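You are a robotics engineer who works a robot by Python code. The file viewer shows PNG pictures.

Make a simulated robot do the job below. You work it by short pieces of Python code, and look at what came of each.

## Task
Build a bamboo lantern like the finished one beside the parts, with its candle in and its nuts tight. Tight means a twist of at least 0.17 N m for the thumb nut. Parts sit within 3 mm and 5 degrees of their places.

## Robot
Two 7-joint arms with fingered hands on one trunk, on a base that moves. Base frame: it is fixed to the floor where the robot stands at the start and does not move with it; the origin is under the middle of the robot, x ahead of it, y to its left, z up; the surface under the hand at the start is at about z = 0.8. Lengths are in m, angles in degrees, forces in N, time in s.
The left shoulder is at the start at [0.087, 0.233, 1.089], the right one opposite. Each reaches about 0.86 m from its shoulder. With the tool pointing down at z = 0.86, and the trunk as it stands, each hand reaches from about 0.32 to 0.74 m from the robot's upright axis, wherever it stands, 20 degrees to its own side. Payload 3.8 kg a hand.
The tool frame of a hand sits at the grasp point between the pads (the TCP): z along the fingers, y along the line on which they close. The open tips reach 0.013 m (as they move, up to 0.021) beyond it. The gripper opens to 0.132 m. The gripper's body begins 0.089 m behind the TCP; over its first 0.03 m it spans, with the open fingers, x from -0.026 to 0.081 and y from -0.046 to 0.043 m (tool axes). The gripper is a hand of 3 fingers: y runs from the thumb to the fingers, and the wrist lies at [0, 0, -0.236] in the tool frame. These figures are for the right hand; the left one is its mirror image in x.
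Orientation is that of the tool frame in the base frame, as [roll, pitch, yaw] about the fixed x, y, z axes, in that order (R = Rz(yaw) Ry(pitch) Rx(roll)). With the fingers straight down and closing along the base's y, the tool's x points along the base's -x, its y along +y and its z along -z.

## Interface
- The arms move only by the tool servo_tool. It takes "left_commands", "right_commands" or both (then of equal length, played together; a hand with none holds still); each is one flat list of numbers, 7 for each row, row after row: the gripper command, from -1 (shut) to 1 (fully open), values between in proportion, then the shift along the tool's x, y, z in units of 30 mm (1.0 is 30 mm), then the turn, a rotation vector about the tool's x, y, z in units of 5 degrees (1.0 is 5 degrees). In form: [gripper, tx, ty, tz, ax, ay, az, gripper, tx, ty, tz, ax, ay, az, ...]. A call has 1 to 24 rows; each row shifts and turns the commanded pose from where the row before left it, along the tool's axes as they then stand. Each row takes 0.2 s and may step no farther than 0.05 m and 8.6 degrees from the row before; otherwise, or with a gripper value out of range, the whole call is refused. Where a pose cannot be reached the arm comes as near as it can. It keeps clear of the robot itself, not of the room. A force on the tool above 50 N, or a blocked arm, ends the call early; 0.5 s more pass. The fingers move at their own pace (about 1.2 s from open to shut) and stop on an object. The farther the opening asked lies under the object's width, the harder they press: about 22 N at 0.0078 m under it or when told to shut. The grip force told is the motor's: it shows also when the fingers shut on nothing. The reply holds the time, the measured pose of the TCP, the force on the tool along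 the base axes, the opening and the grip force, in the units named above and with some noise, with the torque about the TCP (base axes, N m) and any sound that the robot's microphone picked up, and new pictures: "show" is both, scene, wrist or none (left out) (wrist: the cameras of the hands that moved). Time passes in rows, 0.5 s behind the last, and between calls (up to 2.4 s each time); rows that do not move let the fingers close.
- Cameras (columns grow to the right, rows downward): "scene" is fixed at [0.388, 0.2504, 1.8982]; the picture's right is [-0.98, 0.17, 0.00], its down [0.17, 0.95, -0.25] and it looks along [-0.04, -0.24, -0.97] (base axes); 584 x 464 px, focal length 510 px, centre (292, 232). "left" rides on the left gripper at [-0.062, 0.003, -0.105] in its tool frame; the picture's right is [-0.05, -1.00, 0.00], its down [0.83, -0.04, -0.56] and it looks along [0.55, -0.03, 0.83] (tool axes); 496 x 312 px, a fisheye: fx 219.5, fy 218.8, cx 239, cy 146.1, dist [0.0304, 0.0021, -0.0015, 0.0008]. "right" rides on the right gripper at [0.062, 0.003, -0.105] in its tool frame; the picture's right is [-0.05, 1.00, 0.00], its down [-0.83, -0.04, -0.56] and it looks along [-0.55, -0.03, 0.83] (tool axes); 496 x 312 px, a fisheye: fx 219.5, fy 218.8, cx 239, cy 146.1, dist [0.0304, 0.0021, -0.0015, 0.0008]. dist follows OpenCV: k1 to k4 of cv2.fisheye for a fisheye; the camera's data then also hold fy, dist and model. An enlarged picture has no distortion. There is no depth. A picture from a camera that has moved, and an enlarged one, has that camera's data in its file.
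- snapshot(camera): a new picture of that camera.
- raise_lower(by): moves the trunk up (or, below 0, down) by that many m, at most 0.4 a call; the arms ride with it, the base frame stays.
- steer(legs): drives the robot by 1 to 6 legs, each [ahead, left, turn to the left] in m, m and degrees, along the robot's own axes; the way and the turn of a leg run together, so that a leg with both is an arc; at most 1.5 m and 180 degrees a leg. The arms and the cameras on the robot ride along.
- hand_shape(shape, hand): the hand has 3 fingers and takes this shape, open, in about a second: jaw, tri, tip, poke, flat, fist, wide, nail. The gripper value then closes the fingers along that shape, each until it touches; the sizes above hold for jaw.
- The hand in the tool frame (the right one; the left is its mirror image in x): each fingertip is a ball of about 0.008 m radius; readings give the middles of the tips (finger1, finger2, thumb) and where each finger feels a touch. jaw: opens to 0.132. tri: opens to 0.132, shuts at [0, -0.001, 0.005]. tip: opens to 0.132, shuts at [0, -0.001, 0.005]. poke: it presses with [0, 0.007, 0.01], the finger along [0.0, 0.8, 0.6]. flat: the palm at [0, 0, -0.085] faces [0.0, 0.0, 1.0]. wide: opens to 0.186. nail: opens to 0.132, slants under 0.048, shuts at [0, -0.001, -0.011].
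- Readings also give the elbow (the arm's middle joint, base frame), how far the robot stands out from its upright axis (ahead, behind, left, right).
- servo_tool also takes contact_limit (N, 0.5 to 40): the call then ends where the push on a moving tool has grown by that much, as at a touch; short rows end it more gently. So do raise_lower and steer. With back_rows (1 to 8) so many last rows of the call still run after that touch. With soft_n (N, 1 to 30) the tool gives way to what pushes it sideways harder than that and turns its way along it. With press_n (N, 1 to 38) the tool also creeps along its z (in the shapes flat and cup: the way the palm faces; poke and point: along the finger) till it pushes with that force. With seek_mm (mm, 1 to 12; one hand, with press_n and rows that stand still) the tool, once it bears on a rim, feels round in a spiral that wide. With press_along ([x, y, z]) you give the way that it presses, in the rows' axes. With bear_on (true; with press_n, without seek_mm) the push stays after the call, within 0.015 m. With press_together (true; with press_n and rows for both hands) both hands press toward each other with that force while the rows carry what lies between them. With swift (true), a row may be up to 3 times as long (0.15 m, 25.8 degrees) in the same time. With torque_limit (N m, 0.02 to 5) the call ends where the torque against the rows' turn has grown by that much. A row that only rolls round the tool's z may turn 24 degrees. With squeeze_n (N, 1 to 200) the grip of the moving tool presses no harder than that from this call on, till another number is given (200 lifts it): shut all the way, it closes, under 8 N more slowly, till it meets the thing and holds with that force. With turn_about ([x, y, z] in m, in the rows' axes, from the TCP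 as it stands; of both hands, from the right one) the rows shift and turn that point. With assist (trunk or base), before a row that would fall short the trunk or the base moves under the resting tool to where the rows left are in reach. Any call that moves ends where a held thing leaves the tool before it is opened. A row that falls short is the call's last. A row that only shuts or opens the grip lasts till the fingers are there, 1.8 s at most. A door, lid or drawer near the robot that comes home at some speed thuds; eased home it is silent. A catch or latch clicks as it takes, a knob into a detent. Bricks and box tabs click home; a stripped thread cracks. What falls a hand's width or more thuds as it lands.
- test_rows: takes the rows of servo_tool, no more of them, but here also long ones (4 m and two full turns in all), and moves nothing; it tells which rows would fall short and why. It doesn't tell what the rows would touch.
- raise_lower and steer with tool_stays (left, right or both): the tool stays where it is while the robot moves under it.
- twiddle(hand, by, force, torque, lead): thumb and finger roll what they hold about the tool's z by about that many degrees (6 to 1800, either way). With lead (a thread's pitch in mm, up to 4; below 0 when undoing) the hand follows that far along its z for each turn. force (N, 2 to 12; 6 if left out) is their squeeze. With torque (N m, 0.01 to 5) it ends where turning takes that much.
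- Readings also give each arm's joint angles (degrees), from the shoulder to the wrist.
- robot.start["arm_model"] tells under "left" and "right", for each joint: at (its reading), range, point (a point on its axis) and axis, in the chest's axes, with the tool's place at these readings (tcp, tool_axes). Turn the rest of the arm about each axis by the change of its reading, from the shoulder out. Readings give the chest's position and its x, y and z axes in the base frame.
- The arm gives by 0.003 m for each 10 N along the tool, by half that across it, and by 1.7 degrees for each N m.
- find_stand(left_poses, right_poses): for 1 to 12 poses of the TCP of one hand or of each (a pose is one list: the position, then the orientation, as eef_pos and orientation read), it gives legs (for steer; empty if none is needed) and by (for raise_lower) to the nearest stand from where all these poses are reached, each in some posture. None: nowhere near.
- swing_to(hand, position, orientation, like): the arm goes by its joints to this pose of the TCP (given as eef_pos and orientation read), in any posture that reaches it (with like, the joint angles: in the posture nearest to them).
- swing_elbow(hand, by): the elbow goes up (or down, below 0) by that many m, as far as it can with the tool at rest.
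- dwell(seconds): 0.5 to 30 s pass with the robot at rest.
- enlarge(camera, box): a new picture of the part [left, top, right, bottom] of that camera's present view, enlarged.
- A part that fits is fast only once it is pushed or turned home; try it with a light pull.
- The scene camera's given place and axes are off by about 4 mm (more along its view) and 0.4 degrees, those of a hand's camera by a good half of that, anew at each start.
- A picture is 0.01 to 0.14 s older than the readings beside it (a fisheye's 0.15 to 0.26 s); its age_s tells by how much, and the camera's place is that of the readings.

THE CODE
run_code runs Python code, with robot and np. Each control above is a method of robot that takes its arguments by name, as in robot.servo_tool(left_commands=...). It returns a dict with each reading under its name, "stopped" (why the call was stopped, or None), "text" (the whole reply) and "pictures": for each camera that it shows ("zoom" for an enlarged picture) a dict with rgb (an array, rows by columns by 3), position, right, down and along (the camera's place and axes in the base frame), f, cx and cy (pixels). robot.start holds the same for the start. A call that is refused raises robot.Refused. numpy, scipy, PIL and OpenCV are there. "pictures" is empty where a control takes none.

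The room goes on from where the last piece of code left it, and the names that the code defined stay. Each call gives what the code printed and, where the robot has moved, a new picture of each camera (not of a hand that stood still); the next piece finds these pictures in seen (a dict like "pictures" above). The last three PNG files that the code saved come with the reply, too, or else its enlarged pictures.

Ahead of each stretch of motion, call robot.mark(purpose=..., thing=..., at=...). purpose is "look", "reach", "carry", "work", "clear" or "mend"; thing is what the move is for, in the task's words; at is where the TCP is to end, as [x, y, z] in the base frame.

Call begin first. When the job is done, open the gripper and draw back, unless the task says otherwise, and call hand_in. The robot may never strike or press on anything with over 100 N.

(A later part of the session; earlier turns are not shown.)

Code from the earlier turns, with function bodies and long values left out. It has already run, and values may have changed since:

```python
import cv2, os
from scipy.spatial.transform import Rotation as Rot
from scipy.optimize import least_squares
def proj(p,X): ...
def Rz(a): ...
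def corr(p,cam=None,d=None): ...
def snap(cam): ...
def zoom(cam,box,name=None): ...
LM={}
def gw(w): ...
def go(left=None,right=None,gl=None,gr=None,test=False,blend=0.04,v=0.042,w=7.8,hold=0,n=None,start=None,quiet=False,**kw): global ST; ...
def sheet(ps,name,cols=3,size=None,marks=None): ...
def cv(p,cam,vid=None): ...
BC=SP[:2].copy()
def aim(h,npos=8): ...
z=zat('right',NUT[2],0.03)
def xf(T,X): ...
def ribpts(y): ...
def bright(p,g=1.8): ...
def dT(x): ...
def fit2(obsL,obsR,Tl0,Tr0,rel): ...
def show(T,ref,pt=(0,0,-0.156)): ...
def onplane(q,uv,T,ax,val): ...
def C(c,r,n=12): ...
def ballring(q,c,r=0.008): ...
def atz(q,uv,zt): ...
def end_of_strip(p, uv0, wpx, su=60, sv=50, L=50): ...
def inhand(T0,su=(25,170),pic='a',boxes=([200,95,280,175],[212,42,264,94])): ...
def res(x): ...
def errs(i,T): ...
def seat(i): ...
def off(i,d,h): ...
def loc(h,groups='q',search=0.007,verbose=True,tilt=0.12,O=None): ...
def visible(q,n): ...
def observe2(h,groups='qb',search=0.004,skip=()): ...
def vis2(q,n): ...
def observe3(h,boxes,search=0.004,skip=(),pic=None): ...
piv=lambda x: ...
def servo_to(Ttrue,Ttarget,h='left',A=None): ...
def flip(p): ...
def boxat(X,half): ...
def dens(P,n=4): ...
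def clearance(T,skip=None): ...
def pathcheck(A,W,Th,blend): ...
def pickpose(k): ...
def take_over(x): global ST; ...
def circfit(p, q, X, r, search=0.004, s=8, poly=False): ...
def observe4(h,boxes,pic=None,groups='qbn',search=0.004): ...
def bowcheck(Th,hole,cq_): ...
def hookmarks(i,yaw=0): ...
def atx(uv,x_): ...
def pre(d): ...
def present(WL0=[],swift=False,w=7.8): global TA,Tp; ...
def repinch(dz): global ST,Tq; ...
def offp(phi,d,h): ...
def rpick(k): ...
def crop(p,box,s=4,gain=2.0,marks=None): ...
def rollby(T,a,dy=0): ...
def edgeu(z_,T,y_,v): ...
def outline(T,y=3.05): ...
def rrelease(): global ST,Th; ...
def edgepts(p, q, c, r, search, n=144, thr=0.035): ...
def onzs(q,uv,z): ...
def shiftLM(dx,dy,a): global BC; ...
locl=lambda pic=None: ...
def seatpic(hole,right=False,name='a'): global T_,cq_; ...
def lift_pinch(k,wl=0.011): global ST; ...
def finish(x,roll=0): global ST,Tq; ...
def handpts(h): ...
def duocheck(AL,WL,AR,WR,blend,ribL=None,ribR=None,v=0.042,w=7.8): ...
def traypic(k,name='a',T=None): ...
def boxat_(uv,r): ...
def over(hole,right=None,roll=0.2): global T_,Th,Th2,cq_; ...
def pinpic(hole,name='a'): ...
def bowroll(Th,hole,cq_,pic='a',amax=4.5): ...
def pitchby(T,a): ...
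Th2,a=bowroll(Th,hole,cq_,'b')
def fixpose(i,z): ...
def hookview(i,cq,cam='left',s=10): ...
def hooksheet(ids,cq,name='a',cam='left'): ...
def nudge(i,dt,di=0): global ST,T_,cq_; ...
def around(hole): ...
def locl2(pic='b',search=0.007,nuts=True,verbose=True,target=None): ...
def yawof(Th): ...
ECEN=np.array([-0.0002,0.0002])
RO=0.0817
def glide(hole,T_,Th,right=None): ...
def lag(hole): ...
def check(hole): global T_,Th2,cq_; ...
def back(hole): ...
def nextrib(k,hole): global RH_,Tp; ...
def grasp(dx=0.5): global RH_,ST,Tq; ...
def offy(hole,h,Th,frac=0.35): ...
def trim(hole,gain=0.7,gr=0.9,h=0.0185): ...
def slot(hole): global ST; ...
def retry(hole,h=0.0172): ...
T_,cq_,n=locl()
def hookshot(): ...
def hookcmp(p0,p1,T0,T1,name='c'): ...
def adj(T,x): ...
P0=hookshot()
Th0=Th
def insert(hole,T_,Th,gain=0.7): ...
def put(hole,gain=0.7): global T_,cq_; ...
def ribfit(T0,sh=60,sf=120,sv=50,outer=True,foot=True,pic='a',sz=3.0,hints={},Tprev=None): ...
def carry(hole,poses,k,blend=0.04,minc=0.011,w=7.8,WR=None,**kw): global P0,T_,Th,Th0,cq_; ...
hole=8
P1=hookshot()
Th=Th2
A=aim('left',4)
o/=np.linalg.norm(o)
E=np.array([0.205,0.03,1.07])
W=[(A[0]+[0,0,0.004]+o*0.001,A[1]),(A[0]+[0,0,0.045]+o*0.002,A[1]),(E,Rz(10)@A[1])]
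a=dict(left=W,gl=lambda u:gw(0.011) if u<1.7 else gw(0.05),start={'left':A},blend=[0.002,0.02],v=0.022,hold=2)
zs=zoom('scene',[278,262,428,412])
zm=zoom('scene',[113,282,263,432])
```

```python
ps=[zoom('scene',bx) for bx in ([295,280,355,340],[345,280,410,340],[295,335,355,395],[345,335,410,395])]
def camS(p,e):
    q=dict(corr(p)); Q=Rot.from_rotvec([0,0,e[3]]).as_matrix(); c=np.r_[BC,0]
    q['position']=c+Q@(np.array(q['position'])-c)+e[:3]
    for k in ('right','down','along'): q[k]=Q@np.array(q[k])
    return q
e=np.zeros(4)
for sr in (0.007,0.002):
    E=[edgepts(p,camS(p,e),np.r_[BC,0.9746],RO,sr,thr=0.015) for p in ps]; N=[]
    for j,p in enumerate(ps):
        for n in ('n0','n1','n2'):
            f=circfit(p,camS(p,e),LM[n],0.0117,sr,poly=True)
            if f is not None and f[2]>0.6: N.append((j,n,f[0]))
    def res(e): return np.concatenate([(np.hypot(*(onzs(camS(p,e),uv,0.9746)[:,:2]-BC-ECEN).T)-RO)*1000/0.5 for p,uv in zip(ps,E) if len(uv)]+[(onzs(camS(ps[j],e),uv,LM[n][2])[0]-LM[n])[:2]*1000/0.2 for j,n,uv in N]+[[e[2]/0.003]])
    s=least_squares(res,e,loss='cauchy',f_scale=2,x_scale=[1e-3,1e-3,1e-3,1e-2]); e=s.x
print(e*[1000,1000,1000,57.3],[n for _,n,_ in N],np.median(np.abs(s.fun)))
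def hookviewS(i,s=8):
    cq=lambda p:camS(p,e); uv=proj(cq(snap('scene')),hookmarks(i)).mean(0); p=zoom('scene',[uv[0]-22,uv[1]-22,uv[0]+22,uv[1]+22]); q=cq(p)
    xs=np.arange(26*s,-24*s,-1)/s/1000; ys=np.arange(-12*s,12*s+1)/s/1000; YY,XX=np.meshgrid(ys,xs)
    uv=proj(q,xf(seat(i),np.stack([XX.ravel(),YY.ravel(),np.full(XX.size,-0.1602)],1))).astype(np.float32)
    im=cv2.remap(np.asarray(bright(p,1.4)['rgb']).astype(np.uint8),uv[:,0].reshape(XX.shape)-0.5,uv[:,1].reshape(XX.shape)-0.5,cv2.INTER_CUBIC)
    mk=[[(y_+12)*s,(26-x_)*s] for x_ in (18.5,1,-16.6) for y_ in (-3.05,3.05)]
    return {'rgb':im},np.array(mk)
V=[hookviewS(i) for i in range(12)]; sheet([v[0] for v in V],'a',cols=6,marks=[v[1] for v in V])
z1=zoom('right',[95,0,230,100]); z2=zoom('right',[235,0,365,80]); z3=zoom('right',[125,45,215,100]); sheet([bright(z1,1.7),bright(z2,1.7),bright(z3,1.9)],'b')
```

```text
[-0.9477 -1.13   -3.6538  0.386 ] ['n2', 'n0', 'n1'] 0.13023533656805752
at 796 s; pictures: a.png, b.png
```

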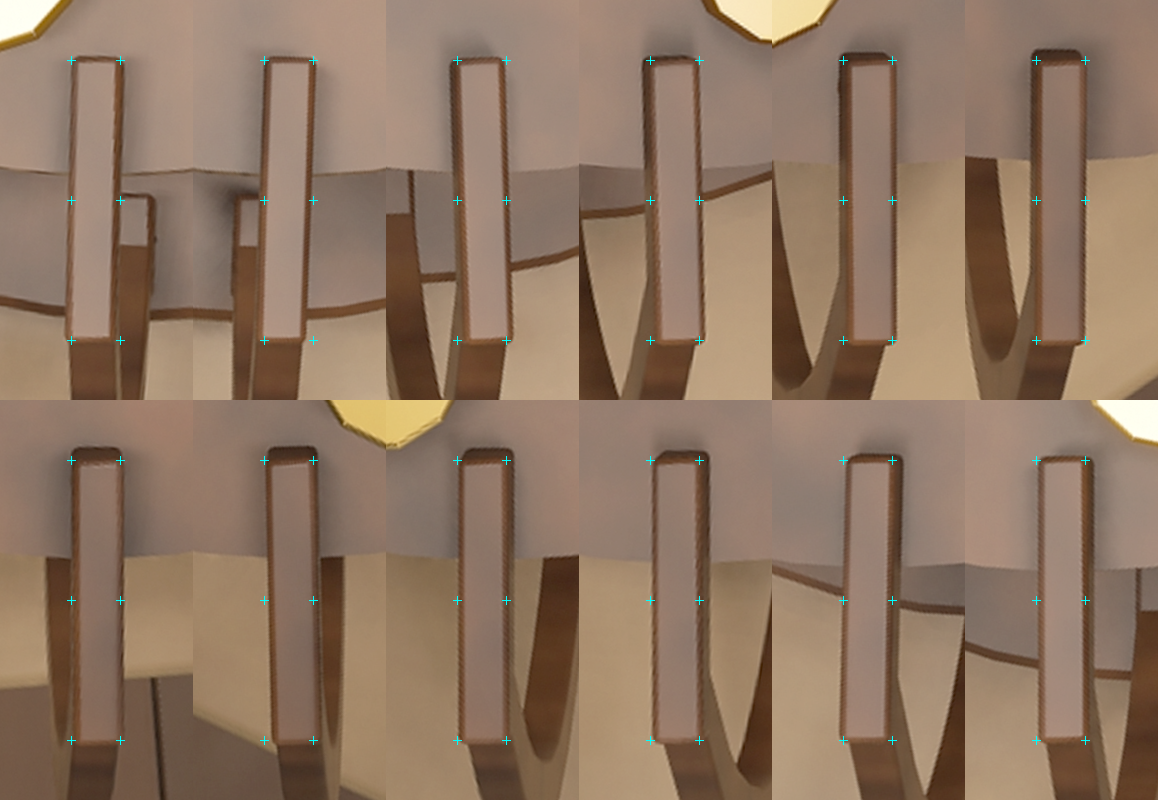

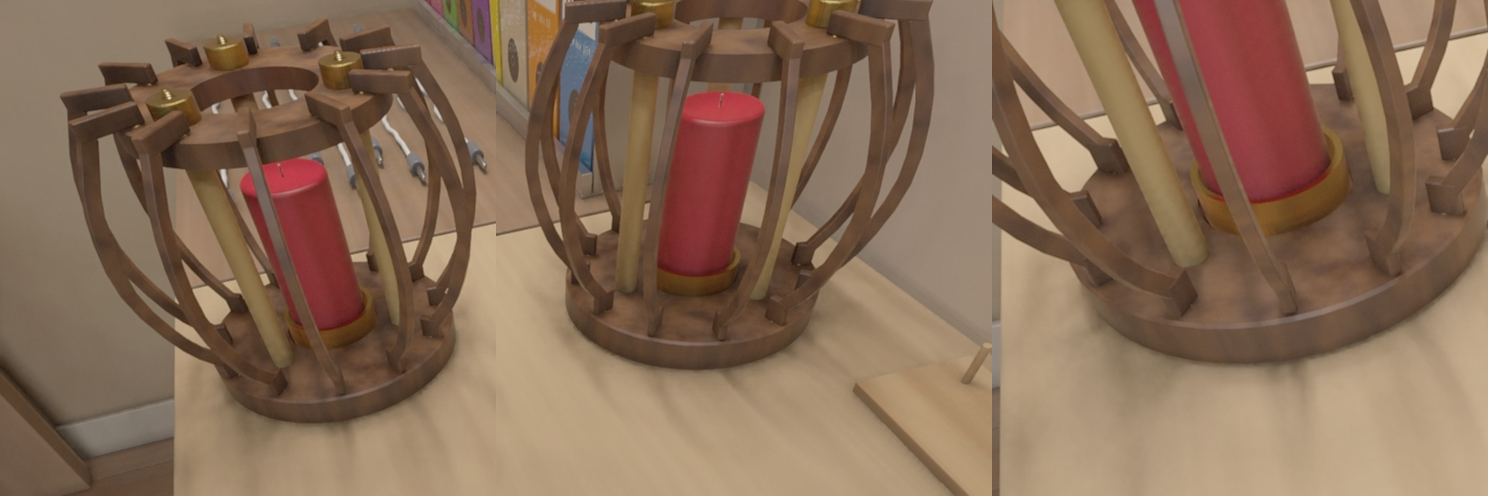

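```python
s0=robot.start['pictures']['scene']; s1=snap('scene')
sheet([s0,s1,{'rgb':(np.asarray(s0['rgb']).astype(float)+np.asarray(s1['rgb']))/2}],'a')
z=[zoom('right',boxat_(proj(cv(snap('right'),'right'),LM[n])[0],13)) for n in ('n0','n1','n2')]
sheet([bright(p,1.7) for p in z],'b')
```

```text
Traceback (most recent call last):
  File "code364", line 3, in <module>
    z=[zoom('right',boxat_(proj(cv(snap('right'),'right'),LM[n])[0],13)) for n in ('n0','n1','n2')]
       ~~~~^^^^^^^^^^^^^^^^^^^^^^^^^^^^^^^^^^^^^^^^^^^^^^^^^^^^^^^^^^^^^
  File "code21", line 13, in zoom
    r=robot.enlarge(camera=cam,box=[int(round(b)) for b in box]); p=dict(r['pictures']['zoom']); p['cam']=cam
Refused: the box must be [left, top, right, bottom]
at 796 s; pictures: a.png
```

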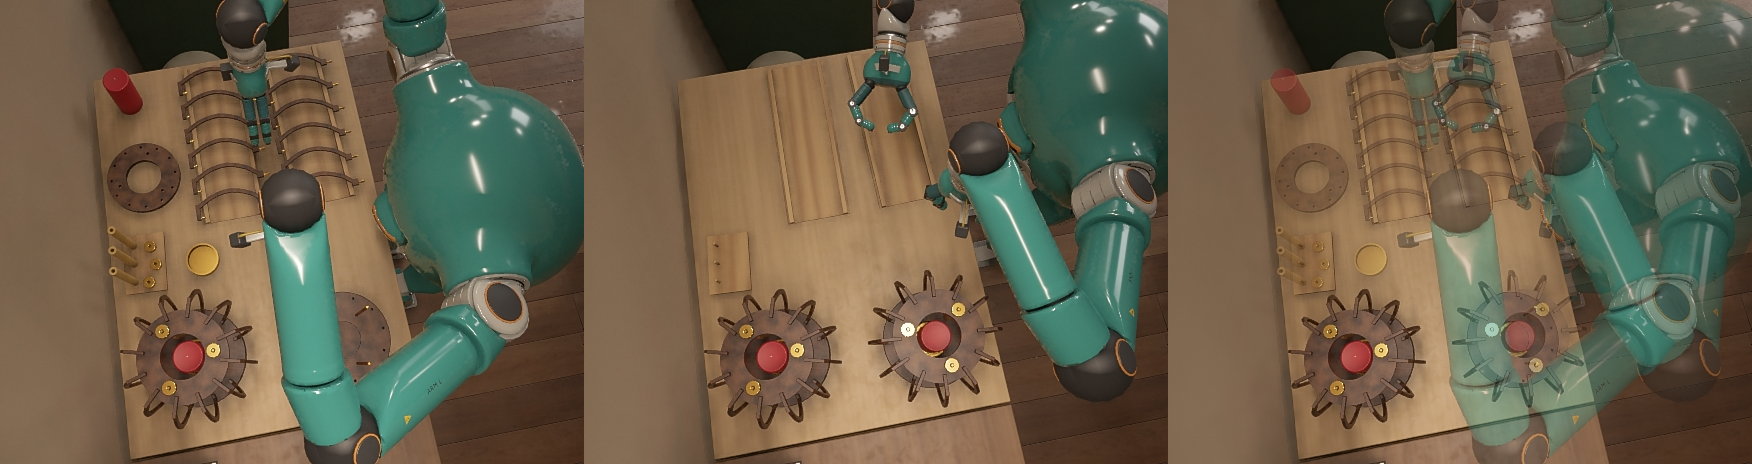

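Request:
hand_in()

```text
Handed in.
```

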